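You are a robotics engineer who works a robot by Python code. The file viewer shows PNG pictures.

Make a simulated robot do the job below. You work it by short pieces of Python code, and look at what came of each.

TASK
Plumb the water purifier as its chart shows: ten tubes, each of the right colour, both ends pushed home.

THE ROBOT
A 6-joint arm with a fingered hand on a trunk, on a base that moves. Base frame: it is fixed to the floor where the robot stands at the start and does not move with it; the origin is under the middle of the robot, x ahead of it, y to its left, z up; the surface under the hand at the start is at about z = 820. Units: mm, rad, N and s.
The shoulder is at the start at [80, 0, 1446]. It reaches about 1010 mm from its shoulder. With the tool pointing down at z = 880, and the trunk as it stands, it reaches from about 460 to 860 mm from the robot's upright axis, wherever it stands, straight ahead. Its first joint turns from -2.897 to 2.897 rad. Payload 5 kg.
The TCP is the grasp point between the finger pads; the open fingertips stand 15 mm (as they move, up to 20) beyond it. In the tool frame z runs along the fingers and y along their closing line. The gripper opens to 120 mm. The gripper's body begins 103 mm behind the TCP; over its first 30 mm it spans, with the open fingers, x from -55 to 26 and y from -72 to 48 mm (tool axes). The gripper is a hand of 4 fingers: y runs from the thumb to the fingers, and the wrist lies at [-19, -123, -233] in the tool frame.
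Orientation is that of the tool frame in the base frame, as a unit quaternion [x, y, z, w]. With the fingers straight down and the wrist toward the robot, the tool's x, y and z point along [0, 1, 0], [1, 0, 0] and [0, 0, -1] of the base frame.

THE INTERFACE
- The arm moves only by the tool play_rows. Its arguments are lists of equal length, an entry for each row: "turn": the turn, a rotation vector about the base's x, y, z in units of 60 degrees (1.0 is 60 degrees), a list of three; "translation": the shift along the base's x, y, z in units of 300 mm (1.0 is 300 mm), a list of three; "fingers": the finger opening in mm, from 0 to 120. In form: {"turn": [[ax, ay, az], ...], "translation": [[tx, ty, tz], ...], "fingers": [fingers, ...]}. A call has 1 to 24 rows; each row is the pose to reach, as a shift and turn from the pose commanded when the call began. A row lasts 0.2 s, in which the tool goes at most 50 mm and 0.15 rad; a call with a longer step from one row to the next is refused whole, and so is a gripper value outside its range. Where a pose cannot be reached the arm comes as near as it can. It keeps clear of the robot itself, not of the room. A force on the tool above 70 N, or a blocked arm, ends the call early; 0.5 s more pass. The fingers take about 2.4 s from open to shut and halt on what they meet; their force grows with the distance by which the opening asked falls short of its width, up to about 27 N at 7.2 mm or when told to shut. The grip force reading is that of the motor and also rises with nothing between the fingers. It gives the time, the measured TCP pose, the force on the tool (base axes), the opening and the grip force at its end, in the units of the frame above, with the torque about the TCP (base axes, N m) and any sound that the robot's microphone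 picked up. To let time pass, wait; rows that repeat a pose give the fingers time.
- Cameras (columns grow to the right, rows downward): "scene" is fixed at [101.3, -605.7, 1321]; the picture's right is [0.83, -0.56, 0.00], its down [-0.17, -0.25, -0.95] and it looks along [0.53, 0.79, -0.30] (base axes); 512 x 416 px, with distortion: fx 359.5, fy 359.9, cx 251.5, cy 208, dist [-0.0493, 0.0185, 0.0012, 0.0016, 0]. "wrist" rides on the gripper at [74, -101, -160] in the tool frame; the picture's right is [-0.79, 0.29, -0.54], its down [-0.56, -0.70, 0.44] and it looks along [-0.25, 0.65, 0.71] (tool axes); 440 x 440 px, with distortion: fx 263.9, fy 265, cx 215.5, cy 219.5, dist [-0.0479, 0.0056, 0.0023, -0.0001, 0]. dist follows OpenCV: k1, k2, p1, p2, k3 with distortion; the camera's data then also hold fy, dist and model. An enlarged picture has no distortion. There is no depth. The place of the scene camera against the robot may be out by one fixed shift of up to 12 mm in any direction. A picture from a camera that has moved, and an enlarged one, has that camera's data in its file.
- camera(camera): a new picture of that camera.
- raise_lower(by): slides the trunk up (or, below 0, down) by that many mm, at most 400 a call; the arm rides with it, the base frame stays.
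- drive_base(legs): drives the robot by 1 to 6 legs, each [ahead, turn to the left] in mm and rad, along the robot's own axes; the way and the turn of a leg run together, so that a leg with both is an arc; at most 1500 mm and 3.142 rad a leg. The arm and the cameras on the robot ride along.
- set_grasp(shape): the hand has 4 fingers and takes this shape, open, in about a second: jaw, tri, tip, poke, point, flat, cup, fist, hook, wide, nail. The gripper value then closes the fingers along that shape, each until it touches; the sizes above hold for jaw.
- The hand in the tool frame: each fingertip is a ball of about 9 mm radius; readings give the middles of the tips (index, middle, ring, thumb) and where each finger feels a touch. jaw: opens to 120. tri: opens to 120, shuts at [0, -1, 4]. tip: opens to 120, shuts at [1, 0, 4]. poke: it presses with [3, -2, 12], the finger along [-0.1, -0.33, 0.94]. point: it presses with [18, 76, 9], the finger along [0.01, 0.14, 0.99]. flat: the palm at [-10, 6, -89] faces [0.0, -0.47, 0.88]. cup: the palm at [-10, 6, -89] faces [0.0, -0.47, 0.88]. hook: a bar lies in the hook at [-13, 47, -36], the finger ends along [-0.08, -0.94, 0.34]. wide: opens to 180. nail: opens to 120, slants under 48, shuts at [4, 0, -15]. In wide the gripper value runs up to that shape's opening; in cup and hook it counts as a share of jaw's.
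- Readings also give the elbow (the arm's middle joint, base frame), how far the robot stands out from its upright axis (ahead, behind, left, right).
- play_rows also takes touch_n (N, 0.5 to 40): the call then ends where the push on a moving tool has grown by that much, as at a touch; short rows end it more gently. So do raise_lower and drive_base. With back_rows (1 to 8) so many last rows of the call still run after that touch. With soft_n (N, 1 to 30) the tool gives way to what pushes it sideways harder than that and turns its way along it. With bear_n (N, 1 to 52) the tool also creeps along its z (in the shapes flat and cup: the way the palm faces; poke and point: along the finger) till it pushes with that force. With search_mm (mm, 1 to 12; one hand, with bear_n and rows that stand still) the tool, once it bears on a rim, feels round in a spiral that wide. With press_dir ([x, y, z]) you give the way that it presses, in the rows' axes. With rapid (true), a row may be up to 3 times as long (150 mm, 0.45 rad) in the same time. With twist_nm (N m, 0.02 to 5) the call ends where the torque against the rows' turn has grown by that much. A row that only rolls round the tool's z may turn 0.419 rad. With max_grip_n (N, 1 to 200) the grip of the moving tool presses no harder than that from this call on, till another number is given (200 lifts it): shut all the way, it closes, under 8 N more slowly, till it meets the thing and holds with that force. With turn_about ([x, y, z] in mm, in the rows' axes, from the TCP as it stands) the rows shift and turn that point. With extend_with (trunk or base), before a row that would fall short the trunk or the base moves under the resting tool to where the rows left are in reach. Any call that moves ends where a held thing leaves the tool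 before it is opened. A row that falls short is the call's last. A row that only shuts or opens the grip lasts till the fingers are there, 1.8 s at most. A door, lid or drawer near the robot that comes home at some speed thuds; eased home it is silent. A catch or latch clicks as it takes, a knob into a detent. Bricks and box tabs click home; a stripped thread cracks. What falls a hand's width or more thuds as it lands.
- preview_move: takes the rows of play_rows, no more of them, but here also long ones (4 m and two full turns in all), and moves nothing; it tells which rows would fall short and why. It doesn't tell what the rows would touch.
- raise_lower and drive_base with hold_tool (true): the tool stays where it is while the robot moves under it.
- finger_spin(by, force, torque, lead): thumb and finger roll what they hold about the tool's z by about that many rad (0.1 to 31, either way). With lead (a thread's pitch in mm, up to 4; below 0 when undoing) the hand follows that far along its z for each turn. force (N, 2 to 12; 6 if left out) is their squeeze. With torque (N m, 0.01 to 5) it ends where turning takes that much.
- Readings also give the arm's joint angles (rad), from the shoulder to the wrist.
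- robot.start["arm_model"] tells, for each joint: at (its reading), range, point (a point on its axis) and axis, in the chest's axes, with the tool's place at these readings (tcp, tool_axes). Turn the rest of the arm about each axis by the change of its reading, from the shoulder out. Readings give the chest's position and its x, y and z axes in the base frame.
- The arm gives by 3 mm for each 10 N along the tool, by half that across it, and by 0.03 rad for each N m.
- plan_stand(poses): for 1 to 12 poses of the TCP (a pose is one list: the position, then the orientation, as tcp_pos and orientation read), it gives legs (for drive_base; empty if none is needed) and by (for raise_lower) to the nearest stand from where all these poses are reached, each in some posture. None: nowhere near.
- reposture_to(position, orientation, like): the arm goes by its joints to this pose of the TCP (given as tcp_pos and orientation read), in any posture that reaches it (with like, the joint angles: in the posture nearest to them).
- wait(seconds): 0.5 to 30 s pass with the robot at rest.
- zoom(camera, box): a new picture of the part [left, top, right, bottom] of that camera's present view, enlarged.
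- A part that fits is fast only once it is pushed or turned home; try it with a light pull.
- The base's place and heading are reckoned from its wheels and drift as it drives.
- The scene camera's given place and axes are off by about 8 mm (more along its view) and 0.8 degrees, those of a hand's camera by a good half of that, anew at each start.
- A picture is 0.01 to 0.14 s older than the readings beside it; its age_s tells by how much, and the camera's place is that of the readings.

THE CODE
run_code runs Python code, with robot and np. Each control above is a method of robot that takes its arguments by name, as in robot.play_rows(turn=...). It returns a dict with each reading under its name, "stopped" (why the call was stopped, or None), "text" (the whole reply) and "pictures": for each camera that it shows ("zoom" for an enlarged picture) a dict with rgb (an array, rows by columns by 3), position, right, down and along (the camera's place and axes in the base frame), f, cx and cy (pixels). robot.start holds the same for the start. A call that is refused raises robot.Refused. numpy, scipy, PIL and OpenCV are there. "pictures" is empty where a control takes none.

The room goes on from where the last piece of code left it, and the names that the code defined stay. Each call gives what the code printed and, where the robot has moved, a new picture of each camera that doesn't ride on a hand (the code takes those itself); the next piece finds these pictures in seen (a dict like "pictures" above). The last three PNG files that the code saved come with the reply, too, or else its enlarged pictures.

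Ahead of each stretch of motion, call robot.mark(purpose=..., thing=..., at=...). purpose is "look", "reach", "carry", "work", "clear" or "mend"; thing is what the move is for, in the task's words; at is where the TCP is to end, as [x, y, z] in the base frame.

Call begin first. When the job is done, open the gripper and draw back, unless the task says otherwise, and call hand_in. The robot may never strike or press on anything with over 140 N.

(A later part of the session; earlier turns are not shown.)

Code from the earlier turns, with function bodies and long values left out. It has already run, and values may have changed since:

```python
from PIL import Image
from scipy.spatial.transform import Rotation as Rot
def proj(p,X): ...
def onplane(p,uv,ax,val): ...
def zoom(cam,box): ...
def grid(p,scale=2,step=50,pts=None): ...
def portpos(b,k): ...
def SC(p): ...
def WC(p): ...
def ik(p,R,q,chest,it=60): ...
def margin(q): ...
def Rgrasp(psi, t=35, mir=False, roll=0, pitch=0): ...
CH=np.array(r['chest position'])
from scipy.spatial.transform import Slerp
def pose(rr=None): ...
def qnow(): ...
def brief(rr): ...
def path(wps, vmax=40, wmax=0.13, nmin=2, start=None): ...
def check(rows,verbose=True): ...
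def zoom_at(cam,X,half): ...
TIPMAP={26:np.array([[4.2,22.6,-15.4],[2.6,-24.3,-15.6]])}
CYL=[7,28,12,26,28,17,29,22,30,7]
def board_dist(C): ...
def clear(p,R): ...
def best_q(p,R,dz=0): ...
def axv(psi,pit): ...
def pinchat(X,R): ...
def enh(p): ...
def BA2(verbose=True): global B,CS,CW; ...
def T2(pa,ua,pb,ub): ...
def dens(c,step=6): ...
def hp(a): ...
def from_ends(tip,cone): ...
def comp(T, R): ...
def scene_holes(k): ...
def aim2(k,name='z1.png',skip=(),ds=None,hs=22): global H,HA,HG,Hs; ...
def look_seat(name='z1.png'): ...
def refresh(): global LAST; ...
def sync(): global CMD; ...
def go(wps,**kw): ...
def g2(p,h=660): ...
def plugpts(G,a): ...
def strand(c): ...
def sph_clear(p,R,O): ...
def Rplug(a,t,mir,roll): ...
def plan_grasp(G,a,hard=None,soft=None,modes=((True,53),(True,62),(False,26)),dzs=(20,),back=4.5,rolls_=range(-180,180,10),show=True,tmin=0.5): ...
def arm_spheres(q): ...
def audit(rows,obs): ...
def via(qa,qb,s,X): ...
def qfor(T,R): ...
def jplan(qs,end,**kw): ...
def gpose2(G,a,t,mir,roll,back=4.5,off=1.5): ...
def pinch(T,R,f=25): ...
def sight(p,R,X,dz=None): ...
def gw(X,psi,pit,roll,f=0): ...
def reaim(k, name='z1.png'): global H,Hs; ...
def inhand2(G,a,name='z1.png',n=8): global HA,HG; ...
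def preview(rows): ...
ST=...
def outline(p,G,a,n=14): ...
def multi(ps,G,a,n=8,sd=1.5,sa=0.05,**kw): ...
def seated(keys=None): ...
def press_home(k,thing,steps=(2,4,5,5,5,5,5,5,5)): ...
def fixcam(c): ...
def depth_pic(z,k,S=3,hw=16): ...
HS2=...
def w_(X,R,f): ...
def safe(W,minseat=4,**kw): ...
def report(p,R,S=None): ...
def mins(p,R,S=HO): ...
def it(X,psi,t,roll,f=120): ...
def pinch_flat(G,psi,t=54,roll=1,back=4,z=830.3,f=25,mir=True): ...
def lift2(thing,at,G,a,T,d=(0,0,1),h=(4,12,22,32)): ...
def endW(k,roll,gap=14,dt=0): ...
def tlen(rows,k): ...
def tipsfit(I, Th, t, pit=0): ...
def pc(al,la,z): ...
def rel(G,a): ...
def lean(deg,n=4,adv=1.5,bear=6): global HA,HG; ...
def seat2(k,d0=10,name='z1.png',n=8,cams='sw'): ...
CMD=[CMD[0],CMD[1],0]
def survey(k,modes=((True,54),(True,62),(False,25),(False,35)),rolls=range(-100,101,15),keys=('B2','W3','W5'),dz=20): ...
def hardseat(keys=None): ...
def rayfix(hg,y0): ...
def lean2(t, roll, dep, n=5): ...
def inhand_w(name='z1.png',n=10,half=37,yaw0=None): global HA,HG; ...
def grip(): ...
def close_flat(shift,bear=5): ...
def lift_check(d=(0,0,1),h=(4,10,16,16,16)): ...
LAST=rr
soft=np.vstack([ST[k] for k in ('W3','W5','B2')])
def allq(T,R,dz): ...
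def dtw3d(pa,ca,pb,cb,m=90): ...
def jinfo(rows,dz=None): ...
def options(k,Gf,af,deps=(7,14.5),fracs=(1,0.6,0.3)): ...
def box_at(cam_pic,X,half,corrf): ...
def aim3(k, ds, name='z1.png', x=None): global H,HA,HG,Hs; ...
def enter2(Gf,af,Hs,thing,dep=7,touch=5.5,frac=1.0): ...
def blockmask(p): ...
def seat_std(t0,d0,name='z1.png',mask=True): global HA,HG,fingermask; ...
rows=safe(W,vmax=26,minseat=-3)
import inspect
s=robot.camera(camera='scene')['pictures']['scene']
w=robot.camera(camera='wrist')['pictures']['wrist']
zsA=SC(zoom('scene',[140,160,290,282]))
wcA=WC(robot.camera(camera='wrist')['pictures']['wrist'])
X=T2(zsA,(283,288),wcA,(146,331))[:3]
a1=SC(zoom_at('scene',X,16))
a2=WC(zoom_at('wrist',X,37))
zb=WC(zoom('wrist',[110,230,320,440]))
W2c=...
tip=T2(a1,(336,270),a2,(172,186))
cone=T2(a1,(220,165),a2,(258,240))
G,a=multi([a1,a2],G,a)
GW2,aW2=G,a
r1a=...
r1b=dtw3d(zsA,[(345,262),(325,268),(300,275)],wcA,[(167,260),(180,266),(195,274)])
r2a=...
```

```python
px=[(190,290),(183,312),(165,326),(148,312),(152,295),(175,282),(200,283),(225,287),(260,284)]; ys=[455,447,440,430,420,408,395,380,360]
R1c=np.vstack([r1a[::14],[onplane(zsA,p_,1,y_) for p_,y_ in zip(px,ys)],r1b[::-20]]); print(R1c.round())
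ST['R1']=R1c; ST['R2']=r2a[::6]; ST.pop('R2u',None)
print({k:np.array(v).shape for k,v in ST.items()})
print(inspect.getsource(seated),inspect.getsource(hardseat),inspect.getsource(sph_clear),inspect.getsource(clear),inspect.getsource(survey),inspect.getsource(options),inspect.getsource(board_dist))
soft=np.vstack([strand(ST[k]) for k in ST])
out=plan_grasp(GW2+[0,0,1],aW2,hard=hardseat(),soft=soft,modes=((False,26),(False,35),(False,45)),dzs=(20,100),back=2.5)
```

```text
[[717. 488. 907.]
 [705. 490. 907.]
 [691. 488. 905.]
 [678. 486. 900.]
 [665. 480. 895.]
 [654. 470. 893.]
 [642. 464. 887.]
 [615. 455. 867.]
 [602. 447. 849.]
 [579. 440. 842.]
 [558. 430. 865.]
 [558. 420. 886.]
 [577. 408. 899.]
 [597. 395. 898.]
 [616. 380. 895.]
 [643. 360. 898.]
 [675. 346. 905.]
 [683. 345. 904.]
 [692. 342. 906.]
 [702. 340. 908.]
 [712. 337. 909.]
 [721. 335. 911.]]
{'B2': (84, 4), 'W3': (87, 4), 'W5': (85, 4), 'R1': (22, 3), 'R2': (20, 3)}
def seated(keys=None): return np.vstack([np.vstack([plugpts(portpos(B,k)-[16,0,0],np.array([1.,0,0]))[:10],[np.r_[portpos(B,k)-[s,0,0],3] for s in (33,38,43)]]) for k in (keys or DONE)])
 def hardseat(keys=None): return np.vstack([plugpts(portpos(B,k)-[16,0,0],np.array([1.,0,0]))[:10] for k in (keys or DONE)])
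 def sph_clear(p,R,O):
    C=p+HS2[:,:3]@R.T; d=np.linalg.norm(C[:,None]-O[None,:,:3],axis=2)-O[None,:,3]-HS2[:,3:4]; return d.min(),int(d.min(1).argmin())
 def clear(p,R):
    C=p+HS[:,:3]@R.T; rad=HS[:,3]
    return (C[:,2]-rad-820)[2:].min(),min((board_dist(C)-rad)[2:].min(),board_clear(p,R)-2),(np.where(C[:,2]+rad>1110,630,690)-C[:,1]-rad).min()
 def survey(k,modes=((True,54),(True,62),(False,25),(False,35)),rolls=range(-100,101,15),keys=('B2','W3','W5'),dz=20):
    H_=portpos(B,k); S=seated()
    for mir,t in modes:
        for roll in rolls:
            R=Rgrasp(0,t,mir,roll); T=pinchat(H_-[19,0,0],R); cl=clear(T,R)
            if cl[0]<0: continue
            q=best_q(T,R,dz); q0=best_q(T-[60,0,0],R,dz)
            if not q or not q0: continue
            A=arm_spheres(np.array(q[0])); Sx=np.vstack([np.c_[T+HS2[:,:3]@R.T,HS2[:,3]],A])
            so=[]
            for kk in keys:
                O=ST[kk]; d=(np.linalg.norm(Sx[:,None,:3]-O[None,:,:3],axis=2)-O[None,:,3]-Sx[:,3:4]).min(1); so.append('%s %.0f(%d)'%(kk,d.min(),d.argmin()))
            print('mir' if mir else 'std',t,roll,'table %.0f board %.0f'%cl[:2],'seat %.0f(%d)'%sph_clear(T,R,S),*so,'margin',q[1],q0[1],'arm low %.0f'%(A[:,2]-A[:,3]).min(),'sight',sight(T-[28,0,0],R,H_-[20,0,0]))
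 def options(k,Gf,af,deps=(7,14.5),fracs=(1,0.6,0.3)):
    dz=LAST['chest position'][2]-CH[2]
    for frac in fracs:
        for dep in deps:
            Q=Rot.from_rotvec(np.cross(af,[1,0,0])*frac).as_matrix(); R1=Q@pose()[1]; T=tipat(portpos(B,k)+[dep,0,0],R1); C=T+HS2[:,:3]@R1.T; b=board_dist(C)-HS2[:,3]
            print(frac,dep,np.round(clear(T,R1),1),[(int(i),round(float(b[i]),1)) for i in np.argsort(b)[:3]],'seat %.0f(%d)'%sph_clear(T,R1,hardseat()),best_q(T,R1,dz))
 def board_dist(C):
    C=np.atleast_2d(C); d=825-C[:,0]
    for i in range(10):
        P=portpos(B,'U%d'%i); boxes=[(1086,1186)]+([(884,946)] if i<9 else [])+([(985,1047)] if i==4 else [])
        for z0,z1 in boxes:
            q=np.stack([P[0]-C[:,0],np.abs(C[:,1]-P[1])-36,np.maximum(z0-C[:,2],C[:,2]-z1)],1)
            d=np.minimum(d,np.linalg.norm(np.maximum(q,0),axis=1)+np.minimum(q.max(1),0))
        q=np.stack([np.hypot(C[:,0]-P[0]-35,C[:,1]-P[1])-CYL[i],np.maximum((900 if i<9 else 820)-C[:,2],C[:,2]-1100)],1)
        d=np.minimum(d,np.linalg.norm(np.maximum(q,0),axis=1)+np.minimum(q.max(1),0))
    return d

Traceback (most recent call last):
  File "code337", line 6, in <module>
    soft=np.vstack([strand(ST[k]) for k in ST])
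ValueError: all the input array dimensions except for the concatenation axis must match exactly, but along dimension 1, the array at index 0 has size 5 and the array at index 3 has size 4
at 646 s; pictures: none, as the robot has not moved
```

```python
ST['R1']=strand(R1c); ST['R2']=strand(r2a[::6])
soft=np.vstack(list(ST.values()))
out=plan_grasp(GW2+[0,0,1],aW2,hard=hardseat(),soft=soft,modes=((False,26),(False,35),(False,45),(False,55)),dzs=(20,100),back=2.5)
print(len(out))
for t in (25,35,45):
  for roll in range(-120,121,15):
    R=Rplug(aW2,t,False,roll); T=pinchat(GW2-2.5*aW2,R); print(t,roll,R[:,2].round(2),np.round(clear(T,R)),'hard %.0f(%d) soft %.0f(%d)'%(*sph_clear(T,R,hardseat()),*sph_clear(T,R,soft)),best_q(T,R,20))
```

```text
0
25 -120 [ 0.61 -0.79  0.01] [-122.   -1.   59.] hard -1(11) soft -2(11) None
25 -105 [ 0.45 -0.88 -0.14] [-100.  -13.   11.] hard -2(11) soft -5(21) None
25 -90 [ 0.28 -0.91 -0.3 ] [-71. -20. -26.] hard -7(21) soft -13(21) None
25 -75 [ 0.12 -0.88 -0.47] [-36. -25. -51.] hard -4(25) soft -4(21) None
25 -60 [-0.04 -0.78 -0.62] [-12. -27. -62.] hard -17(25) soft 2(22) None
25 -45 [-0.17 -0.64 -0.75] [ -6. -33. -57.] hard -6(25) soft 9(25) None
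25 -30 [-0.27 -0.45 -0.85] [  0. -32. -37.] hard -5(30) soft 12(28) None
25 -15 [-0.33 -0.23 -0.91] [  8. -31.  -3.] hard 0(30) soft 17(28) None
25 0 [-0.35  0.01 -0.94] [ 16. -47. -19.] hard 6(14) soft 19(10) None
25 15 [-0.33  0.24 -0.91] [ 15. -64.  34.] hard -5(7) soft 20(10) None
25 30 [-0.26  0.46 -0.85] [  7. -71.  92.] hard -5(6) soft 21(10) None
25 45 [-0.15  0.64 -0.75] [  1. -67. 150.] hard -3(6) soft 22(10) None
25 60 [-0.02  0.79 -0.62] [ -5. -53. 192.] hard 2(17) soft 23(10) None
25 75 [ 0.14  0.87 -0.47] [-14. -43. 202.] hard 7(17) soft 21(14) None
25 90 [ 0.31  0.9  -0.3 ] [-21. -26. 211.] hard -7(15) soft -6(15) None
25 105 [ 0.48  0.87 -0.14] [-26. -20. 204.] hard -14(20) soft -26(15) None
25 120 [0.63 0.78 0.01] [-27.   2. 195.] hard 12(17) soft -52(17) None
35 -120 [ 0.68 -0.72 -0.12] [-99.  -2.  79.] hard -2(11) soft -7(21) None
35 -105 [ 0.54 -0.8  -0.26] [-78. -12.  33.] hard -2(21) soft -12(21) None
35 -90 [ 0.39 -0.82 -0.41] [-49. -19.  -4.] hard -3(24) soft -3(21) None
35 -75 [ 0.24 -0.79 -0.56] [-15. -23. -30.] hard -11(25) soft -4(25) None
35 -60 [ 0.1  -0.71 -0.7 ] [-11. -23. -43.] hard -13(25) soft -3(25) None
35 -45 [-0.02 -0.58 -0.82] [ -6. -21. -41.] hard -7(4) soft 7(25) None
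35 -30 [-0.11 -0.41 -0.91] [  0. -22. -26.] hard -3(30) soft 10(29) None
35 -15 [-0.17 -0.21 -0.96] [  8. -19.   2.] hard 2(30) soft 15(29) None
35 0 [-0.18  0.   -0.98] [ 16. -22. -19.] hard 6(7) soft 20(10) None
35 15 [-0.16  0.21 -0.96] [ 15. -40.  28.] hard -6(7) soft 17(7) None
35 30 [-0.1   0.41 -0.91] [  8. -61.  80.] hard -34(17) soft 15(6) None
35 45 [-0.    0.58 -0.82] [  2. -60. 134.] hard -8(6) soft 18(6) None
35 60 [ 0.12  0.71 -0.7 ] [ -4. -50. 186.] hard -5(17) soft 10(17) None
35 75 [ 0.26  0.79 -0.56] [-10. -28. 202.] hard -14(17) soft -8(17) None
35 90 [ 0.41  0.81 -0.41] [-17. -13. 205.] hard 16(15) soft 8(17) None
35 105 [ 0.56  0.78 -0.26] [-21. -12. 197.] hard -9(18) soft -9(15) None
35 120 [ 0.7   0.7  -0.12] [-22.   2. 189.] hard 19(20) soft -38(17) None
45 -120 [ 0.74 -0.62 -0.26] [-75.  -0. 102.] hard -1(21) soft -10(21) None
45 -105 [ 0.62 -0.69 -0.38] [-55.  -9.  59.] hard 0(24) soft -4(22) None
45 -90 [ 0.48 -0.71 -0.51] [-27. -15.  23.] hard -8(3) soft -5(25) None
45 -75 [ 0.35 -0.69 -0.63] [-15. -18.  -4.] hard -13(26) soft -10(25) None
45 -60 [ 0.23 -0.62 -0.75] [-11. -19. -19.] hard -6(26) soft -2(25) None
45 -45 [ 0.13 -0.5  -0.86] [ -6. -15. -23.] hard -2(4) soft 7(29) None
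45 -30 [ 0.05 -0.35 -0.93] [  1.  -9. -13.] hard -1(30) soft 7(30) None
45 -15 [ 0.   -0.18 -0.98] [ 8. -5.  8.] hard 5(30) soft 13(30) None
45 0 [-0.01  0.   -1.  ] [ 16.  -1. -20.] hard 7(7) soft 15(7) None
45 15 [ 0.01  0.18 -0.98] [ 16. -23.  20.] hard -3(7) soft 10(7) None
45 30 [ 0.06  0.35 -0.93] [  9. -46.  66.] hard -41(17) soft 10(6) None
45 45 [ 0.14  0.5  -0.86] [  2. -48. 114.] hard -30(17) soft 11(6) None
45 60 [ 0.25  0.61 -0.75] [ -3. -40. 161.] hard 0(6) soft 13(22) None
45 75 [ 0.37  0.68 -0.63] [ -7. -21. 201.] hard -15(17) soft -15(17) None
45 90 [ 0.5   0.7  -0.51] [-14.  -5. 198.] hard 3(17) soft -20(17) None
45 105 [ 0.64  0.67 -0.38] [-17.  -2. 189.] hard 11(18) soft -28(17) None
45 120 [ 0.76  0.6  -0.26] [-17.   1. 182.] hard 16(18) soft -28(17) None
at 646 s; pictures: none, as the robot has not moved
```

```python
print(CYL)
W2s=dens(np.vstack([[GW2-14*aW2],W2c[8::4],[[660,490,1085],[700,490,1106],[721,490,1110]]]),3); sW=np.r_[0,np.cumsum(np.linalg.norm(np.diff(W2s,axis=0),axis=1))]+14; print(sW[-1])
up=strand(W2s[sW>235])
def tubeat(s):
    f=lambda s:np.array([np.interp(s,sW,W2s[:,i]) for i in range(3)]); a=f(s-12)-f(s+12); return f(s),a/np.linalg.norm(a)
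for s in (100,115,130):
    P,a=tubeat(s); print(s,P.round(),np.round(hp(a)))
    for t in (20,35):
      for roll in (0,15,30,45,60):
        for dy in (0,15):
          R=Rot.from_euler('Z',dy,degrees=True).as_matrix()@Rplug(a,t,False,roll); T=pinchat(P,R)
          qs=[(dz,best_q(T,R,dz)) for dz in (108,50,0)]
          qs=[(dz,q[1]) for dz,q in qs if q]
          if qs: print('  ',t,roll,dy,R[:,2].round(2),np.round(clear(T,R)),'hard %.0f(%d) soft %.0f(%d) own %.0f(%d)'%(*sph_clear(T,R,hardseat()),*sph_clear(T,R,soft),*sph_clear(T,R,up)),qs)
print('stage 2')
for G in ([740,468,956],[750,465,955]):
  for t in (28,36):
    for roll in (15,30,45,60):
        R=Rplug(axv(-5,-12),t,False,roll); T=pinchat(np.array(G)-[2,0,0],R); C=T+HS2[:,:3]@R.T; b=board_dist(C)-HS2[:,3]
        print(G,t,roll,np.round(clear(T,R)),[(int(i),round(float(b[i]),1)) for i in np.argsort(b)[:3]],'hard %.0f(%d) soft %.0f(%d) own %.0f(%d)'%(*sph_clear(T,R,hardseat()),*sph_clear(T,R,soft),*sph_clear(T,R,up)),[(dz,q[1]) for dz in (108,50,0,-50) for q in [best_q(T,R,dz)] if q])
```

```text
[7, 28, 12, 26, 28, 17, 29, 22, 30, 7]
449.8414121584612
100 [654. 474. 908.] [ -7. -32.]
   35 60 0 [ 0.36  0.67 -0.65] [ 56.  20. 173.] hard 26(18) soft -8(0) own 26(15) [(0, 0.16)]
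   35 60 15 [ 0.17  0.74 -0.65] [ 56.  -6. 179.] hard 37(20) soft -8(0) own 33(15) [(0, 0.34)]
115 [641. 477. 916.] [ -9. -36.]
   35 60 0 [ 0.33  0.67 -0.67] [ 66.  22. 172.] hard 25(18) soft 6(0) own 26(15) [(0, 0.12)]
   35 60 15 [ 0.14  0.73 -0.67] [ 66.  -5. 175.] hard 40(20) soft 4(0) own 30(15) [(0, 0.33)]
130 [630. 478. 926.] [ -5. -43.]
   35 60 0 [ 0.2   0.69 -0.69] [ 78.   6. 169.] hard 27(18) soft 10(3) own 28(15) [(0, 0.21)]
stage 2
[740, 468, 956] 28 15 [126. -12.  26.] [(18, -7.2), (20, -2.0), (0, 4.3)] hard -5(15) soft 47(1) own -29(15) []
[740, 468, 956] 28 30 [116. -33.  82.] [(18, -33.2), (20, -4.9), (0, 4.7)] hard -2(15) soft 44(0) own -25(15) []
[740, 468, 956] 28 45 [106. -32. 139.] [(18, -32.3), (20, 1.5), (0, 4.7)] hard 23(15) soft 38(0) own 9(15) []
[740, 468, 956] 28 60 [ 93. -17. 183.] [(18, -14.1), (0, 4.9), (20, 10.7)] hard 25(0) soft 21(16) own 40(15) [(0, 0.38), (-50, 0.35)]
[740, 468, 956] 36 15 [121.  -9.  19.] [(18, -4.3), (0, 4.3), (1, 8.9)] hard 15(15) soft 45(23) own -24(15) []
[740, 468, 956] 36 30 [113. -14.  70.] [(18, -14.3), (0, 4.6), (2, 10.6)] hard 13(15) soft 40(23) own -31(15) []
[740, 468, 956] 36 45 [106.  -8. 123.] [(18, -8.1), (0, 4.7), (2, 12.2)] hard 29(15) soft 35(23) own -2(15) [(-50, 0.21)]
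[740, 468, 956] 36 60 [ 93.   0. 170.] [(18, 0.4), (0, 4.9), (2, 13.3)] hard 25(0) soft 27(11) own 27(15) [(50, 0.2), (0, 0.2), (-50, 0.2)]
[750, 465, 955] 28 15 [125. -15.  29.] [(18, -10.2), (20, -6.0), (0, -5.2)] hard -15(15) soft 51(23) own -32(15) []
[750, 465, 955] 28 30 [115. -31.  85.] [(18, -31.4), (20, -14.9), (0, -5.3)] hard -9(15) soft 46(23) own -23(15) []
[750, 465, 955] 28 45 [105. -41. 142.] [(18, -38.3), (20, -8.5), (0, -4.6)] hard 20(15) soft 42(23) own 11(15) []
[750, 465, 955] 28 60 [ 92. -20. 186.] [(18, -17.1), (0, -5.1), (20, 0.7)] hard 24(16) soft 15(16) own 44(15) [(0, 0.4), (-50, 0.37)]
[750, 465, 955] 36 15 [120. -12.  22.] [(18, -7.3), (0, -5.2), (2, 2.4)] hard 5(15) soft 45(23) own -27(15) []
[750, 465, 955] 36 30 [112. -24.  73.] [(18, -24.3), (0, -5.4), (2, 0.6)] hard 4(15) soft 40(23) own -31(15) []
[750, 465, 955] 36 45 [105. -18. 126.] [(18, -18.1), (0, -4.7), (2, 2.2)] hard 23(15) soft 36(23) own 1(15) [(-50, 0.21)]
[750, 465, 955] 36 60 [ 92.  -9. 173.] [(18, -9.2), (0, -5.1), (2, 3.3)] hard 27(0) soft 28(11) own 30(15) [(0, 0.21), (-50, 0.21)]
at 646 s; pictures: none, as the robot has not moved
```

```python
def survey2(k,ts=(28,36),rolls=range(-45,91,15),dzs=(108,60,0,-60),keys=None):
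    H_=portpos(B,k); S=hardseat(); keys=keys or list(ST)
    for t in ts:
        for roll in rolls:
            R=Rgrasp(0,t,False,roll); T=pinchat(H_-[19,0,0],R); cl=clear(T,R)
            qs=[(dz,q[1],q0[1]) for dz in dzs for q,q0 in [(best_q(T,R,dz),best_q(T-[50,0,0],R,dz))] if q and q0]
            if not qs or cl[0]<0: continue
            so=['%s %.0f(%d)'%(kk,*sph_clear(T,R,ST[kk])) for kk in keys if sph_clear(T,R,ST[kk])[0]<15]
            print(k,t,roll,np.round(cl),'seat %.0f(%d)'%sph_clear(T,R,S),*so,qs)
ST['W2u']=up
survey2('U1'); survey2('L1'); survey2('U3')
```

```text
U1 28 15 [271.   9.  87.] seat 4(3) R2 7(3) [(60, 0.41, 0.23), (0, 0.27, 0.11), (-60, 0.16, 0.02)]
U1 28 30 [262.  10. 143.] seat -5(3) R2 -5(3) [(108, 0.49, 0.36), (60, 0.38, 0.26), (0, 0.26, 0.14), (-60, 0.15, 0.03)]
U1 28 45 [255.  10. 177.] seat -1(26) R2 -10(26) [(108, 0.5, 0.45), (60, 0.44, 0.34), (0, 0.31, 0.2), (-60, 0.2, 0.09)]
U1 28 60 [243.  10. 187.] seat 3(4) R2 -13(4) [(108, 0.51, 0.46), (60, 0.5, 0.46), (0, 0.41, 0.32), (-60, 0.29, 0.2)]
U1 28 75 [230.  10. 197.] seat 11(4) R2 -10(27) [(108, 0.55, 0.48), (60, 0.51, 0.45), (0, 0.47, 0.41), (-60, 0.43, 0.36)]
U1 28 90 [220.  10. 206.] seat 11(30) R2 -16(30) [(108, 0.66, 0.58), (60, 0.58, 0.5), (0, 0.49, 0.42), (-60, 0.42, 0.35)]
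U1 36 0 [273.   9.  36.] seat 15(5) [(-60, 0.25, 0.08)]
U1 36 15 [265.   9.  82.] seat 4(3) R2 6(3) [(108, 0.28, 0.37), (60, 0.4, 0.28), (0, 0.3, 0.17), (-60, 0.2, 0.07)]
U1 36 30 [257.  10. 134.] seat -2(3) R2 -4(3) [(108, 0.36, 0.37), (60, 0.42, 0.32), (0, 0.31, 0.2), (-60, 0.2, 0.09)]
U1 36 45 [250.  10. 177.] seat 6(26) R2 -7(26) [(108, 0.36, 0.34), (60, 0.4, 0.38), (0, 0.37, 0.27), (-60, 0.25, 0.15)]
U1 36 60 [242.  10. 186.] seat 12(4) R2 -15(4) [(108, 0.36, 0.31), (60, 0.36, 0.32), (0, 0.37, 0.33), (-60, 0.34, 0.25)]
U1 36 75 [229.  10. 197.] seat 19(4) R2 -8(4) [(108, 0.38, 0.31), (60, 0.35, 0.29), (0, 0.32, 0.27), (-60, 0.3, 0.25)]
U1 36 90 [220.  10. 205.] seat 21(30) R2 -19(30) [(108, 0.46, 0.37), (60, 0.39, 0.31), (0, 0.32, 0.25), (-60, 0.26, 0.2)]
L1 28 30 [ 62.  10. 143.] seat -5(3) R1 -5(3) [(0, 0.27, 0.39), (-60, 0.45, 0.44)]
L1 28 45 [ 55.  10. 200.] seat -1(26) R1 -13(26) R2 11(16) [(60, 0.31, 0.39), (0, 0.45, 0.43), (-60, 0.49, 0.46)]
L1 28 60 [ 43.  10. 247.] seat 3(18) R1 -17(12) R2 -24(16) [(60, 0.56, 0.49), (0, 0.53, 0.47), (-60, 0.52, 0.47)]
L1 28 75 [ 30.  10. 257.] seat 11(4) R1 -9(12) R2 -28(16) [(60, 0.63, 0.66), (0, 0.66, 0.57), (-60, 0.58, 0.51)]
L1 28 90 [ 19.  11. 266.] seat 11(30) W3 -5(17) R1 -18(28) R2 -11(15) [(60, 0.42, 0.83), (0, 0.85, 0.77), (-60, 0.73, 0.64)]
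L1 36 30 [ 57.  10. 134.] seat -2(3) R1 -4(3) W2u 15(16) [(0, 0.19, 0.24), (-60, 0.32, 0.33)]
L1 36 45 [ 50.  10. 187.] seat 6(26) R1 -12(26) [(60, 0.18, 0.2), (0, 0.29, 0.27), (-60, 0.34, 0.32)]
L1 36 60 [ 42.  10. 238.] seat 12(4) R1 -18(27) R2 -6(15) [(60, 0.33, 0.28), (0, 0.34, 0.29), (-60, 0.35, 0.31)]
L1 36 75 [ 29.  11. 257.] seat 19(4) R1 -9(29) R2 -32(15) [(60, 0.53, 0.41), (0, 0.44, 0.36), (-60, 0.4, 0.33)]
L1 36 90 [ 19.  11. 261.] seat 21(30) W3 13(17) R1 -20(28) R2 -27(15) [(60, 0.59, 0.72), (0, 0.66, 0.53), (-60, 0.51, 0.42)]
U3 28 -45 [250.  10.  98.] seat 2(7) R2 -7(7) [(-60, 0.1, 0.03)]
U3 28 -30 [259.   9. 116.] seat 1(6) R2 2(6) [(0, 0.15, 0.05), (-60, 0.09, 0.01)]
U3 28 -15 [270.   9. 147.] seat 11(6) R2 14(6) [(108, 0.32, 0.18), (60, 0.22, 0.11), (0, 0.13, 0.04), (-60, 0.07, -0.02)]
U3 28 0 [280.   9. 190.] seat 15(5) [(108, 0.3, 0.19), (60, 0.21, 0.11), (0, 0.11, 0.01), (-60, 0.03, -0.06)]
U3 28 15 [271.   9. 241.] seat 4(3) W5 8(3) [(108, 0.31, 0.21), (60, 0.21, 0.11), (0, 0.1, 0.0), (-60, 0.0, -0.1)]
U3 28 30 [262.  10. 297.] seat -5(3) W5 -2(3) [(108, 0.35, 0.25), (60, 0.24, 0.14), (0, 0.11, 0.01), (-60, -0.0, -0.1)]
U3 28 45 [255.  10. 331.] seat -1(26) W5 -9(26) [(108, 0.41, 0.33), (60, 0.3, 0.21), (0, 0.16, 0.07), (-60, 0.04, -0.06)]
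U3 28 60 [243.  10. 341.] seat 3(4) W5 -13(4) [(108, 0.52, 0.45), (60, 0.4, 0.33), (0, 0.26, 0.18), (-60, 0.13, 0.04)]
U3 28 75 [230.  10. 352.] seat 11(4) W5 -12(27) [(108, 0.64, 0.59), (60, 0.53, 0.47), (0, 0.4, 0.33), (-60, 0.27, 0.2)]
U3 28 90 [220.  10. 360.] seat 11(30) W5 -16(30) [(108, 0.77, 0.73), (60, 0.67, 0.63), (0, 0.56, 0.51), (-60, 0.44, 0.39)]
U3 36 -45 [249.  11. 111.] seat 8(6) R2 -9(7) [(0, 0.2, 0.13), (-60, 0.18, 0.13)]
U3 36 -30 [259.  10. 125.] seat 4(6) R2 2(6) [(60, 0.28, 0.17), (0, 0.21, 0.13), (-60, 0.17, 0.1)]
U3 36 -15 [270.   9. 152.] seat 11(6) R2 13(6) [(108, 0.35, 0.24), (60, 0.28, 0.18), (0, 0.2, 0.12), (-60, 0.14, 0.06)]
U3 36 0 [273.   9. 190.] seat 15(5) [(108, 0.36, 0.26), (60, 0.28, 0.18), (0, 0.19, 0.1), (-60, 0.11, 0.02)]
U3 36 15 [265.   9. 236.] seat 4(3) W5 7(3) [(108, 0.38, 0.29), (60, 0.29, 0.2), (0, 0.18, 0.09), (-60, 0.08, -0.01)]
U3 36 30 [257.  10. 288.] seat -2(3) W5 -2(3) [(108, 0.42, 0.34), (60, 0.32, 0.23), (0, 0.19, 0.1), (-60, 0.08, -0.02)]
U3 36 45 [250.  10. 331.] seat 6(26) W5 -7(26) [(108, 0.49, 0.42), (60, 0.38, 0.3), (0, 0.24, 0.15), (-60, 0.11, 0.02)]
U3 36 60 [242.  10. 341.] seat 12(4) W5 -15(4) [(108, 0.59, 0.54), (60, 0.47, 0.41), (0, 0.33, 0.26), (-60, 0.19, 0.11)]
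U3 36 75 [229.  10. 351.] seat 19(4) W5 -10(4) [(108, 0.6, 0.56), (60, 0.56, 0.52), (0, 0.46, 0.4), (-60, 0.33, 0.26)]
U3 36 90 [220.  10. 359.] seat 21(30) W5 -18(30) [(108, 0.67, 0.62), (60, 0.59, 0.54), (0, 0.5, 0.45), (-60, 0.42, 0.36)]
at 646 s; pictures: none, as the robot has not moved
```

```python
print(LAST['fingertips'],TIPMAP)
soft=np.vstack([ST[k] for k in ('R1','R2','W3','W5','B2')])
for s in (115,130):
    P,a=tubeat(s); print(s,P.round(),np.round(hp(a)))
    for t in (12,20,28):
      for roll in (30,45,60,70,80):
          R=Rplug(a,t,False,roll); T=pinchat(P,R)
          qs=[(dz,best_q(T,R,dz)) for dz in (50,0,-50,-100)]
          qs=[(dz,q[1]) for dz,q in qs if q]
          own=strand(W2s[(sW>s+10)&(sW<s+80)]); d=np.linalg.norm((T+HS2[8:11,:3]@R.T)[:,None]-own[None,:,:3],axis=2).min(1)-13
          if qs: print('  ',t,roll,R[:,2].round(2),np.round(clear(T,R)),'hard %.0f(%d) soft %.0f(%d) own %.0f(%d)'%(*sph_clear(T,R,hardseat()),*sph_clear(T,R,soft),*sph_clear(T,R,up)),d.round(),qs)
```

```text
[[4.4, 23.2, -13.8], [-11.0, -3.6, -56.2], [-32.7, -9.1, -66.3], [1.7, -22.5, -17.1]] {26: array([[  4.2,  22.6, -15.4],
       [  2.6, -24.3, -15.6]]), 42: array([[  2.9,  30. , -16. ],
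       [  2.3, -31.2, -15.5]]), 54: array([[  2.1,  35.8,  -9.6],
       [  1.2, -37.1, -11.3]]), 66: array([[ -0.2,  41.4,   0.5],
       [  0.3, -42.4,  -0.7]]), 48: array([[  2.6,  33. , -15.5],
       [  2. , -34.2, -15.3]]), 72: array([[  0. ,  44.3,   4.5],
       [  0.3, -45.4,   3. ]]), 0: array([[  4.5,  10. , -15. ],
       [  3. , -11. , -15.5]]), 120: [[0, 69, 3.5], [0, -70, 2.1]]}
115 [641. 477. 916.] [ -9. -36.]
   12 60 [ 0.01  0.86 -0.52] [ 60.  -0. 187.] hard -27(17) soft -35(17) own 60(10) [-0. 26.  1.] [(-100, 0.33)]
   12 70 [ 0.11  0.91 -0.39] [ 52.   4. 194.] hard -10(17) soft -41(17) own 61(10) [-0. 26.  1.] [(-50, 0.46), (-100, 0.36)]
   12 80 [ 0.21  0.94 -0.26] [ 45.  26. 201.] hard 26(17) soft -46(16) own 61(10) [ 0. 27.  2.] [(0, 0.57), (-50, 0.42), (-100, 0.32)]
   20 60 [ 0.12  0.8  -0.58] [ 63.   7. 187.] hard 4(17) soft -10(17) own 49(15) [-3. 25. -5.] [(-50, 0.35), (-100, 0.27)]
   20 70 [ 0.22  0.86 -0.46] [ 55.  23. 194.] hard 10(17) soft -23(17) own 57(10) [-3. 26. -5.] [(0, 0.38), (-50, 0.28), (-100, 0.2)]
   20 80 [ 0.32  0.89 -0.33] [ 48.  42. 201.] hard 36(17) soft -22(16) own 58(10) [-2. 26. -4.] [(50, 0.48), (0, 0.34), (-50, 0.24), (-100, 0.15)]
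   28 45 [ 0.11  0.62 -0.78] [ 72. -17. 141.] hard 34(16) soft 8(0) own 6(15) [ -7.  24. -11.] [(-100, 0.28)]
   28 60 [ 0.23  0.74 -0.63] [ 65.   4. 186.] hard 22(20) soft 6(0) own 37(15) [ -6.  25. -10.] [(0, 0.26), (-50, 0.19), (-100, 0.14)]
   28 70 [ 0.32  0.79 -0.52] [ 57.  26. 194.] hard 28(20) soft 3(26) own 50(28) [-6. 25. -9.] [(50, 0.31), (0, 0.2), (-50, 0.12), (-100, 0.06)]
   28 80 [ 0.42  0.82 -0.4 ] [ 51.  54. 201.] hard 51(17) soft -7(4) own 51(28) [-5. 25. -9.] [(50, 0.26), (0, 0.15), (-50, 0.07), (-100, -0.0)]
130 [630. 478. 926.] [ -5. -43.]
   12 70 [ 0.    0.92 -0.39] [ 66.  -8. 192.] hard -30(17) soft -44(17) own 48(23) [ 1. 26.  6.] [(-50, 0.35), (-100, 0.31)]
   12 80 [ 0.12  0.96 -0.27] [ 59.  19. 199.] hard 9(17) soft -43(16) own 47(23) [ 1. 26.  5.] [(0, 0.31), (-50, 0.45), (-100, 0.32)]
   20 60 [ 0.    0.82 -0.58] [ 76.   2. 184.] hard -10(17) soft -14(17) own 45(10) [-2. 25.  1.] [(-100, 0.28)]
   20 70 [ 0.11  0.88 -0.47] [ 69.   9. 192.] hard -11(17) soft -32(17) own 45(23) [-2. 25.  0.] [(0, 0.31), (-50, 0.33), (-100, 0.23)]
   20 80 [ 0.22  0.91 -0.35] [ 63.  35. 199.] hard 15(17) soft -31(16) own 44(23) [-2. 25. -0.] [(0, 0.38), (-50, 0.26), (-100, 0.16)]
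   28 60 [ 0.11  0.76 -0.64] [ 77.  -4. 180.] hard 19(17) soft 9(3) own 37(15) [-5. 24. -5.] [(-50, 0.26), (-100, 0.19)]
   28 70 [ 0.21  0.81 -0.54] [ 71.  17. 191.] hard 15(17) soft -6(17) own 42(10) [-5. 24. -5.] [(0, 0.26), (-50, 0.17), (-100, 0.09)]
   28 80 [ 0.31  0.85 -0.43] [ 65.  44. 199.] hard 30(17) soft -9(17) own 42(10) [-5. 24. -6.] [(50, 0.31), (0, 0.18), (-50, 0.09), (-100, 0.01)]
at 646 s; pictures: none, as the robot has not moved
```

```python
P,a=tubeat(118); Rg=Rplug(a,24,False,66); Tg=pinchat(P,Rg); print(P,hp(a),Rg[:,2],Tg,best_q(Tg,Rg,0),np.round(clear(Tg,Rg)))
obs={k:ST[k] for k in ('R1','R2','W3','W5','B2')}; obs['W2']=strand(W2s[sW>150]); obs['seat']=hardseat()
def scan(T,R): return {n:'%.0f(%d)'%sph_clear(T,R,O) for n,O in obs.items() if sph_clear(T,R,O)[0]<30}
for d in (0,15,30,45): print(d,scan(Tg-d*Rg[:,2],Rg))
for off in ([-10,0,0],[-25,0,0],[-25,10,0]):
  Tp=Tg-35*Rg[:,2]+off
  for h in (0,25,50,80,108,130): print(off,h,(Tp+[0,0,h]).round(),scan(Tp+[0,0,h],Rg),np.round(clear(Tp+[0,0,h],Rg)),best_q(Tp+[0,0,h],Rg,min(h,108)))
print(pose(),LAST['chest position'],CH)
```

```text
[638.67 476.95 918.19] (-8.023587176381751, -37.94866761915306) [ 0.21  0.81 -0.54] [639.15 491.3  911.32] ([-0.55, 0.88, 0.58, 0.52, -1.4, 2.67], 0.33) [ 62.  13. 190.]
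0 {'R1': '4(26)', 'R2': '-9(17)', 'W2': '-7(10)', 'seat': '13(17)'}
15 {'R1': '2(3)', 'R2': '-5(16)', 'W2': '7(10)', 'seat': '9(20)'}
30 {'R1': '-3(3)', 'R2': '-6(16)', 'W2': '19(23)', 'seat': '10(20)'}
45 {'R1': '6(3)', 'R2': '-2(16)', 'seat': '17(20)'}
[-10, 0, 0] 0 [622. 463. 930.] {'R1': '-0(3)', 'R2': '1(20)', 'W2': '22(1)', 'seat': '19(20)'} [ 81.  17. 219.] ([-0.53, 0.72, 0.92, 0.52, -1.58, 2.75], 0.25)
[-10, 0, 0] 25 [622. 463. 955.] {'R1': '24(3)', 'R2': '4(18)', 'W2': '25(0)', 'seat': '3(18)'} [106.  16. 219.] ([-0.53, 0.72, 0.92, 0.52, -1.58, 2.75], 0.25)
[-10, 0, 0] 50 [622. 463. 980.] {'R2': '10(18)', 'seat': '6(18)'} [131.  16. 219.] ([-0.53, 0.72, 0.92, 0.52, -1.58, 2.75], 0.25)
[-10, 0, 0] 80 [ 622.  463. 1010.] {'W2': '21(5)'} [161.  16. 205.] ([-0.53, 0.72, 0.92, 0.52, -1.58, 2.75], 0.25)
[-10, 0, 0] 108 [ 622.  463. 1038.] {'W2': '16(5)'} [189.  17. 183.] ([-0.53, 0.72, 0.92, 0.52, -1.58, 2.75], 0.25)
[-10, 0, 0] 130 [ 622.  463. 1060.] {'W2': '22(5)'} [211.  26. 159.] ([-0.53, 0.72, 0.99, 0.52, -1.64, 2.78], 0.22)
[-25, 0, 0] 0 [607. 463. 930.] {'R1': '4(3)', 'R2': '-0(20)', 'W2': '15(1)', 'seat': '26(18)'} [ 81.  32. 219.] ([-0.54, 0.68, 1.01, 0.52, -1.61, 2.78], 0.22)
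[-25, 0, 0] 25 [607. 463. 955.] {'R1': '26(3)', 'R2': '2(18)', 'W2': '28(0)', 'seat': '11(18)'} [106.  31. 219.] ([-0.54, 0.68, 1.01, 0.52, -1.61, 2.78], 0.22)
[-25, 0, 0] 50 [607. 463. 980.] {'R2': '11(18)', 'seat': '13(18)'} [131.  31. 219.] ([-0.54, 0.68, 1.01, 0.52, -1.61, 2.78], 0.22)
[-25, 0, 0] 80 [ 607.  463. 1010.] {'W2': '17(5)'} [161.  31. 205.] ([-0.54, 0.68, 1.01, 0.52, -1.61, 2.78], 0.22)
[-25, 0, 0] 108 [ 607.  463. 1038.] {'W2': '19(5)'} [189.  32. 183.] ([-0.54, 0.68, 1.01, 0.52, -1.61, 2.78], 0.22)
[-25, 0, 0] 130 [ 607.  463. 1060.] {'W2': '28(5)'} [211.  39. 159.] ([-0.54, 0.68, 1.07, 0.52, -1.67, 2.81], 0.19)
[-25, 10, 0] 0 [607. 473. 930.] {'R1': '1(3)', 'R2': '-9(20)', 'W2': '7(1)', 'seat': '23(18)'} [ 81.  32. 209.] ([-0.55, 0.7, 0.98, 0.52, -1.59, 2.79], 0.22)
[-25, 10, 0] 25 [607. 473. 955.] {'R1': '25(3)', 'R2': '-6(18)', 'W2': '18(0)', 'seat': '6(18)'} [106.  31. 209.] ([-0.55, 0.7, 0.98, 0.52, -1.59, 2.79], 0.22)
[-25, 10, 0] 50 [607. 473. 980.] {'R2': '6(18)', 'W2': '21(0)', 'seat': '9(18)'} [131.  31. 209.] ([-0.55, 0.7, 0.98, 0.52, -1.59, 2.79], 0.22)
[-25, 10, 0] 80 [ 607.  473. 1010.] {'W2': '8(5)'} [161.  31. 195.] ([-0.55, 0.7, 0.98, 0.52, -1.59, 2.79], 0.22)
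[-25, 10, 0] 108 [ 607.  473. 1038.] {'W2': '11(5)'} [189.  32. 173.] ([-0.55, 0.7, 0.98, 0.52, -1.59, 2.79], 0.22)
[-25, 10, 0] 130 [ 607.  473. 1060.] {'W2': '22(5)'} [211.  39. 149.] ([-0.55, 0.7, 1.04, 0.52, -1.65, 2.82], 0.19)
(array([ 675.26,  321.93, 1130.46]), array([[ 0.92, -0.18,  0.34],
       [-0.33, -0.83,  0.45],
       [ 0.2 , -0.53, -0.82]])) [-0.6, 0.5, 1554.1] [   0.8   -0.3 1445.1]
at 646 s; pictures: none, as the robot has not moved
```

```python
Rg=Rplug(a,26,False,63); Tg=pinchat(P,Rg); print(np.round(clear(Tg,Rg)),scan(Tg,Rg),best_q(Tg,Rg,0))
Tp=Tg-35*Rg[:,2]+[-22,-2,8]
sl=Slerp([0,1],Rot.from_matrix([CMD[1],Rg]))
W=[(CMD[0]+[-22,8,8],sl(0.12).as_matrix(),26),(np.array([622,395,1115]),sl(0.55).as_matrix(),24),(Tp+[0,0,108],Rg,22)]
rows=safe(W); audit(rows,obs); print(jinfo(rows)); preview(rows)
for h in (108,80,50,25,0): print(h,scan(Tp+[0,0,h],Rg))
```

```text
[ 64.   6. 188.] {'R1': '6(26)', 'R2': '2(17)', 'W2': '-8(10)', 'seat': '16(20)'} ([-0.57, 0.91, 0.53, 0.47, -1.4, 2.7], 0.31)
rows 8 ik True joint margin -0.03 max dq 0.12 q [-0.55  0.71  0.99  0.46 -1.65  2.8 ] clear table/board/wall [201.  34. 164.]
seated plugs 55.9 board 34.9
Traceback (most recent call last):
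  File "code343", line 5, in <module>
    rows=safe(W); audit(rows,obs); print(jinfo(rows)); preview(rows)
  File "code197", line 6, in safe
    if not ok or m<minseat or b<0: raise RuntimeError('not safe')
                                   ^^^^^^^^^^^^^^^^^^^^^^^^^^^^^^
RuntimeError: not safe
at 646 s; pictures: none, as the robot has not moved
```

```python
def qlist(rows):
    q=qnow(); ch=np.array(LAST['chest position'])
    for p,R,f in rows:
        q,ok=ik(p,R,q,ch); print(p.round(),q.round(2),round(float(margin(q)),2))
W=[(CMD[0]+[-4,22,6],sl(0.25).as_matrix(),26),(np.array([648,402,1108]),sl(0.7).as_matrix(),24),(Tp+[0,0,108],Rg,22)]
rows=path(W); qlist(rows); audit(rows,obs); check(rows)
```

```text
[ 675.  326. 1134.] [-0.55  0.71  1.32 -0.18 -1.97  2.42] 0.04
[ 673.  337. 1137.] [-0.53  0.74  1.29 -0.09 -1.98  2.47] 0.03
[ 668.  354. 1135.] [-0.52  0.75  1.25  0.03 -1.97  2.55] 0.04
[ 661.  374. 1126.] [-0.51  0.76  1.21  0.14 -1.94  2.62] 0.07
[ 651.  396. 1112.] [-0.51  0.76  1.16  0.24 -1.89  2.69] 0.12
[ 640.  417. 1096.] [-0.52  0.75  1.11  0.32 -1.83  2.74] 0.18
[ 626.  439. 1074.] [-0.54  0.73  1.06  0.39 -1.75  2.78] 0.22
[ 615.  454. 1057.] [-0.55  0.72  1.02  0.44 -1.69  2.8 ] 0.21
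[ 610.  462. 1047.] [-0.55  0.71  0.99  0.46 -1.65  2.8 ] 0.2
audit (mm,row,part) {'R1': (120, 8, 3), 'R2': (28, 3, 2), 'W3': (119, 0, 3), 'W5': (78, 0, 3), 'B2': (143, 0, 3), 'W2': (20, 8, 5), 'seat': (51, 2, 0)} forearm low 1200
rows 9 ik True joint margin 0.03 max dq 0.11 q [-0.55  0.71  0.99  0.46 -1.65  2.8 ] clear table/board/wall [201.  34. 177.]
at 646 s; pictures: none, as the robot has not moved
```

```python
W=[(CMD[0]+[-2,22,1],sl(0.25).as_matrix(),26),(np.array([650,402,1102]),sl(0.7).as_matrix(),24),(Tp+[0,0,108],Rg,22)]
rows=safe(W); audit(rows,obs); preview(rows)
robot.mark(purpose='reach',thing='white tube from MAINS FEED, just behind its free plug',at=Tg.tolist())
rr=go(W); 
wB=WC(robot.camera(camera='wrist')['pictures']['wrist']); zB=WC(zoom_at('wrist',P,55))
grid(wB,2,pts=proj(wB,W2s[::6])).save('z1.png'); grid(zB,2,pts=proj(zB,W2s[::3])).save('z2.png')
```

```text
rows 9 ik True joint margin 0.04 max dq 0.11 q [-0.55  0.71  0.99  0.46 -1.65  2.8 ] clear table/board/wall [201.  34. 178.]
seated plugs 35.1 board 34.9
audit (mm,row,part) {'R1': (120, 8, 3), 'R2': (22, 3, 2), 'W3': (118, 0, 3), 'W5': (76, 0, 3), 'B2': (141, 0, 3), 'W2': (20, 8, 5), 'seat': (47, 2, 0)} forearm low 1200
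preview: every row is in reach
fingertips at the last pose, as now bent (base frame): [[595.0, 439.0, 1038.0], [591.0, 424.0, 1088.0], [575.0, 429.0, 1106.0], [621.0, 455.0, 1073.0]]
rows 9 ik True joint margin 0.04 max dq 0.11 q [-0.55  0.71  0.99  0.46 -1.65  2.8 ] clear table/board/wall [201.  34. 178.]
t 648.8 {'stopped': None, 'tcp_pos': [607.1, 460.7, 1048.9], 'wrist_force': [-0.1, 0.4, -0.2], 'ft_torque': [0.03, 0.0, 0.01], 'finger_gap': 21.7, 'grasp_force': 0.0} tips [3.8, 20.5, -13.9] [2.9, -21.2, -15.9]
   joints allow a turn about the tool's z of: [0.349, -2.443]
settled by [1.59 1.2  1.46]
pose off by [-1.2   0.34  3.21] -> resync
at 649 s; pictures: scene, z1.png, z2.png
```

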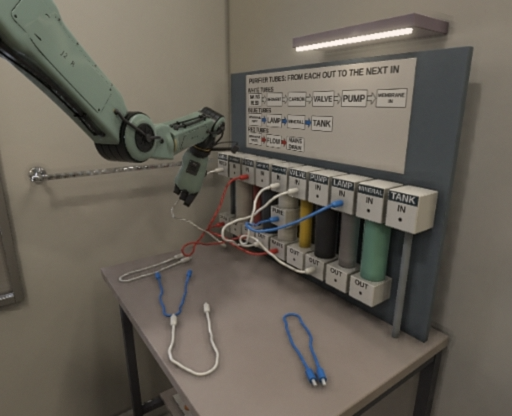

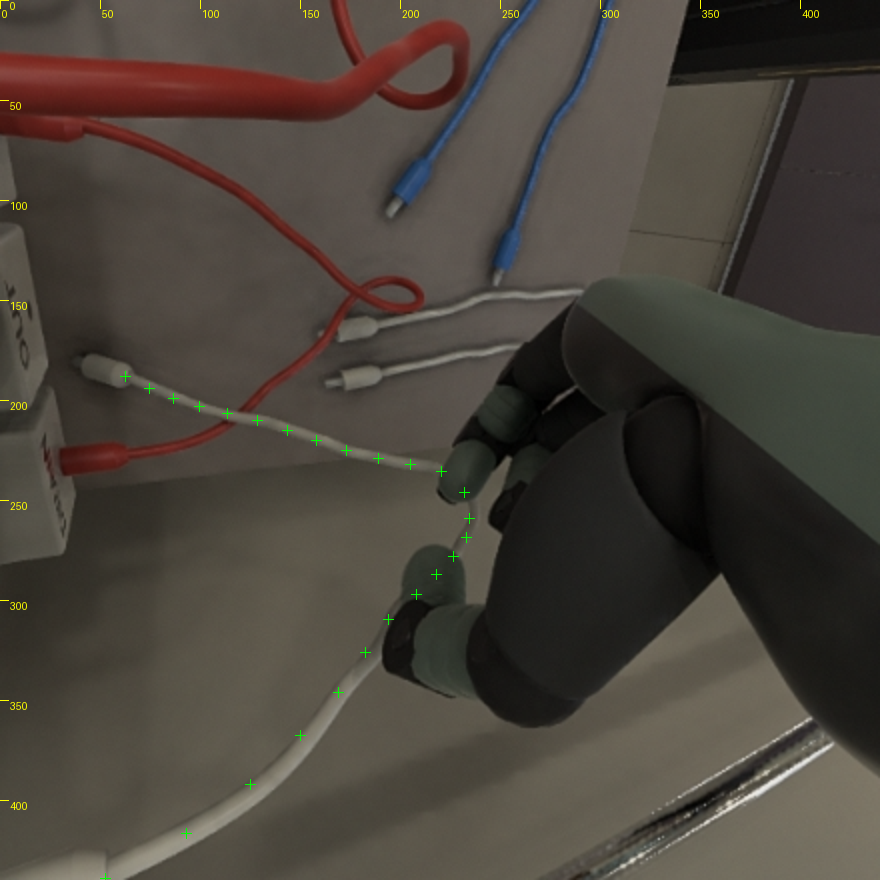

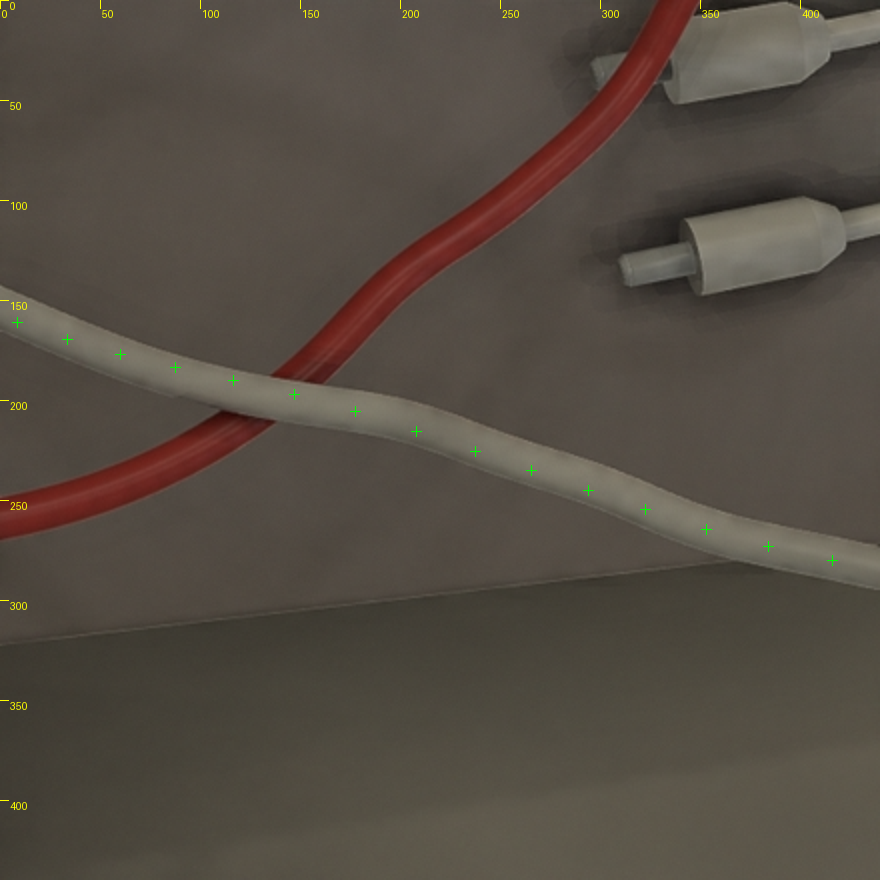

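```python
print(wB['position'])
zs2=SC(zoom('scene',[140,160,290,282]))
r1=dtw3d(zsA,[(262,224),(240,231),(222,247),(205,270),(190,290),(183,312),(165,326),(148,312),(152,295),(175,282),(200,283),(225,287),(260,284),(300,275),(345,262)],wB,[(62,228),(90,222),(112,213),(135,193),(160,172),(178,147),(195,140),(210,149),(200,155),(180,147),(160,127),(120,96),(80,76),(42,64)]); print(r1[::7].round())
ST['R1']=strand(r1[::3]); obs['R1']=ST['R1']
wW1=WC(zoom_at('wrist',np.array([567,465,827]),37)); zW1=SC(zoom_at('scene',np.array([567,465,827]),20))
for h in range(0,109,12): T=CMD[0]-[0,0,h]; print(h,scan(T,CMD[1]))
for u in (0.3,0.6,1): print(scan((CMD[0]-[0,0,108])*(1-u)+Tg*u,Rg))
grid(zs2,2,pts=proj(zs2,r1[::5])).save('z1.png')
```

```text
[ 693.03  339.9  1186.1 ]
length 414, miss max 7.0
[[715. 492. 906.]
 [689. 489. 902.]
 [659. 483. 887.]
 [631. 464. 876.]
 [603. 440. 866.]
 [575. 415. 857.]
 [551. 406. 872.]
 [563. 414. 893.]
 [590. 406. 896.]
 [613. 387. 894.]
 [635. 371. 895.]
 [658. 357. 898.]
 [681. 348. 903.]
 [703. 342. 907.]
 [719. 338. 910.]]
0 {'W2': '22(5)'}
12 {'W2': '18(5)'}
24 {'W2': '15(5)'}
36 {'W2': '15(5)'}
48 {'W2': '18(5)'}
60 {'R2': '25(18)', 'W2': '23(5)', 'seat': '24(18)'}
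72 {'R2': '13(18)', 'seat': '14(18)'}
84 {'R2': '2(18)', 'W2': '29(0)', 'seat': '6(18)'}
96 {'R2': '-6(18)', 'W2': '28(23)', 'seat': '3(18)'}
108 {'R1': '21(3)', 'R2': '-3(18)', 'W2': '22(1)', 'seat': '7(18)'}
{'R1': '8(3)', 'R2': '-4(20)', 'W2': '15(1)', 'seat': '7(18)'}
{'R1': '-1(3)', 'R2': '-4(20)', 'W2': '5(10)', 'seat': '11(20)'}
{'R1': '5(26)', 'R2': '2(17)', 'W2': '-8(10)', 'seat': '16(20)'}
at 649 s; pictures: z1.png
```

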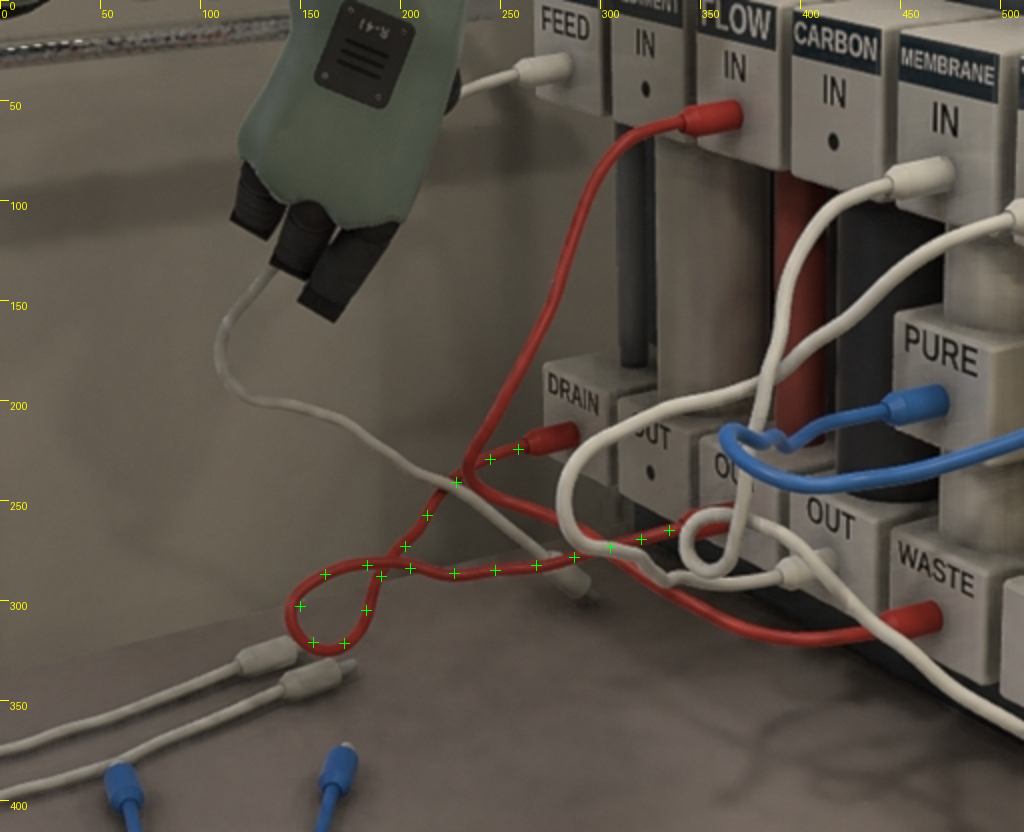

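```python
def trunk_hold(by):
    global LAST
    LAST=robot.raise_lower(by=by,hold_tool=True); brief(LAST); sync()
Tp=Tg-24*Rg[:,2]+[-6,4,4]
W=[(np.array([606,466,1000.]),Rg,22),(np.array([612,478,958.]),Rg,21),(Tp,Rg,21)]
rows=path(W)
for p_,R_,f in rows: print(p_.round(),scan(p_,R_))
```

```text
[ 607.  462. 1038.] {'W2': '18(5)'}
[ 606.  464. 1014.] {'W2': '13(5)'}
[607. 471. 984.] {'R2': '17(18)', 'W2': '21(5)', 'seat': '17(18)'}
[613. 478. 955.] {'R2': '-7(18)', 'W2': '12(0)', 'seat': '-1(18)'}
[622. 477. 937.] {'R1': '12(3)', 'R2': '1(20)', 'W2': '9(23)', 'seat': '3(18)'}
[628. 476. 929.] {'R1': '4(3)', 'R2': '-7(20)', 'W2': '10(23)', 'seat': '8(20)'}
at 649 s; pictures: none, as the robot has not moved
```

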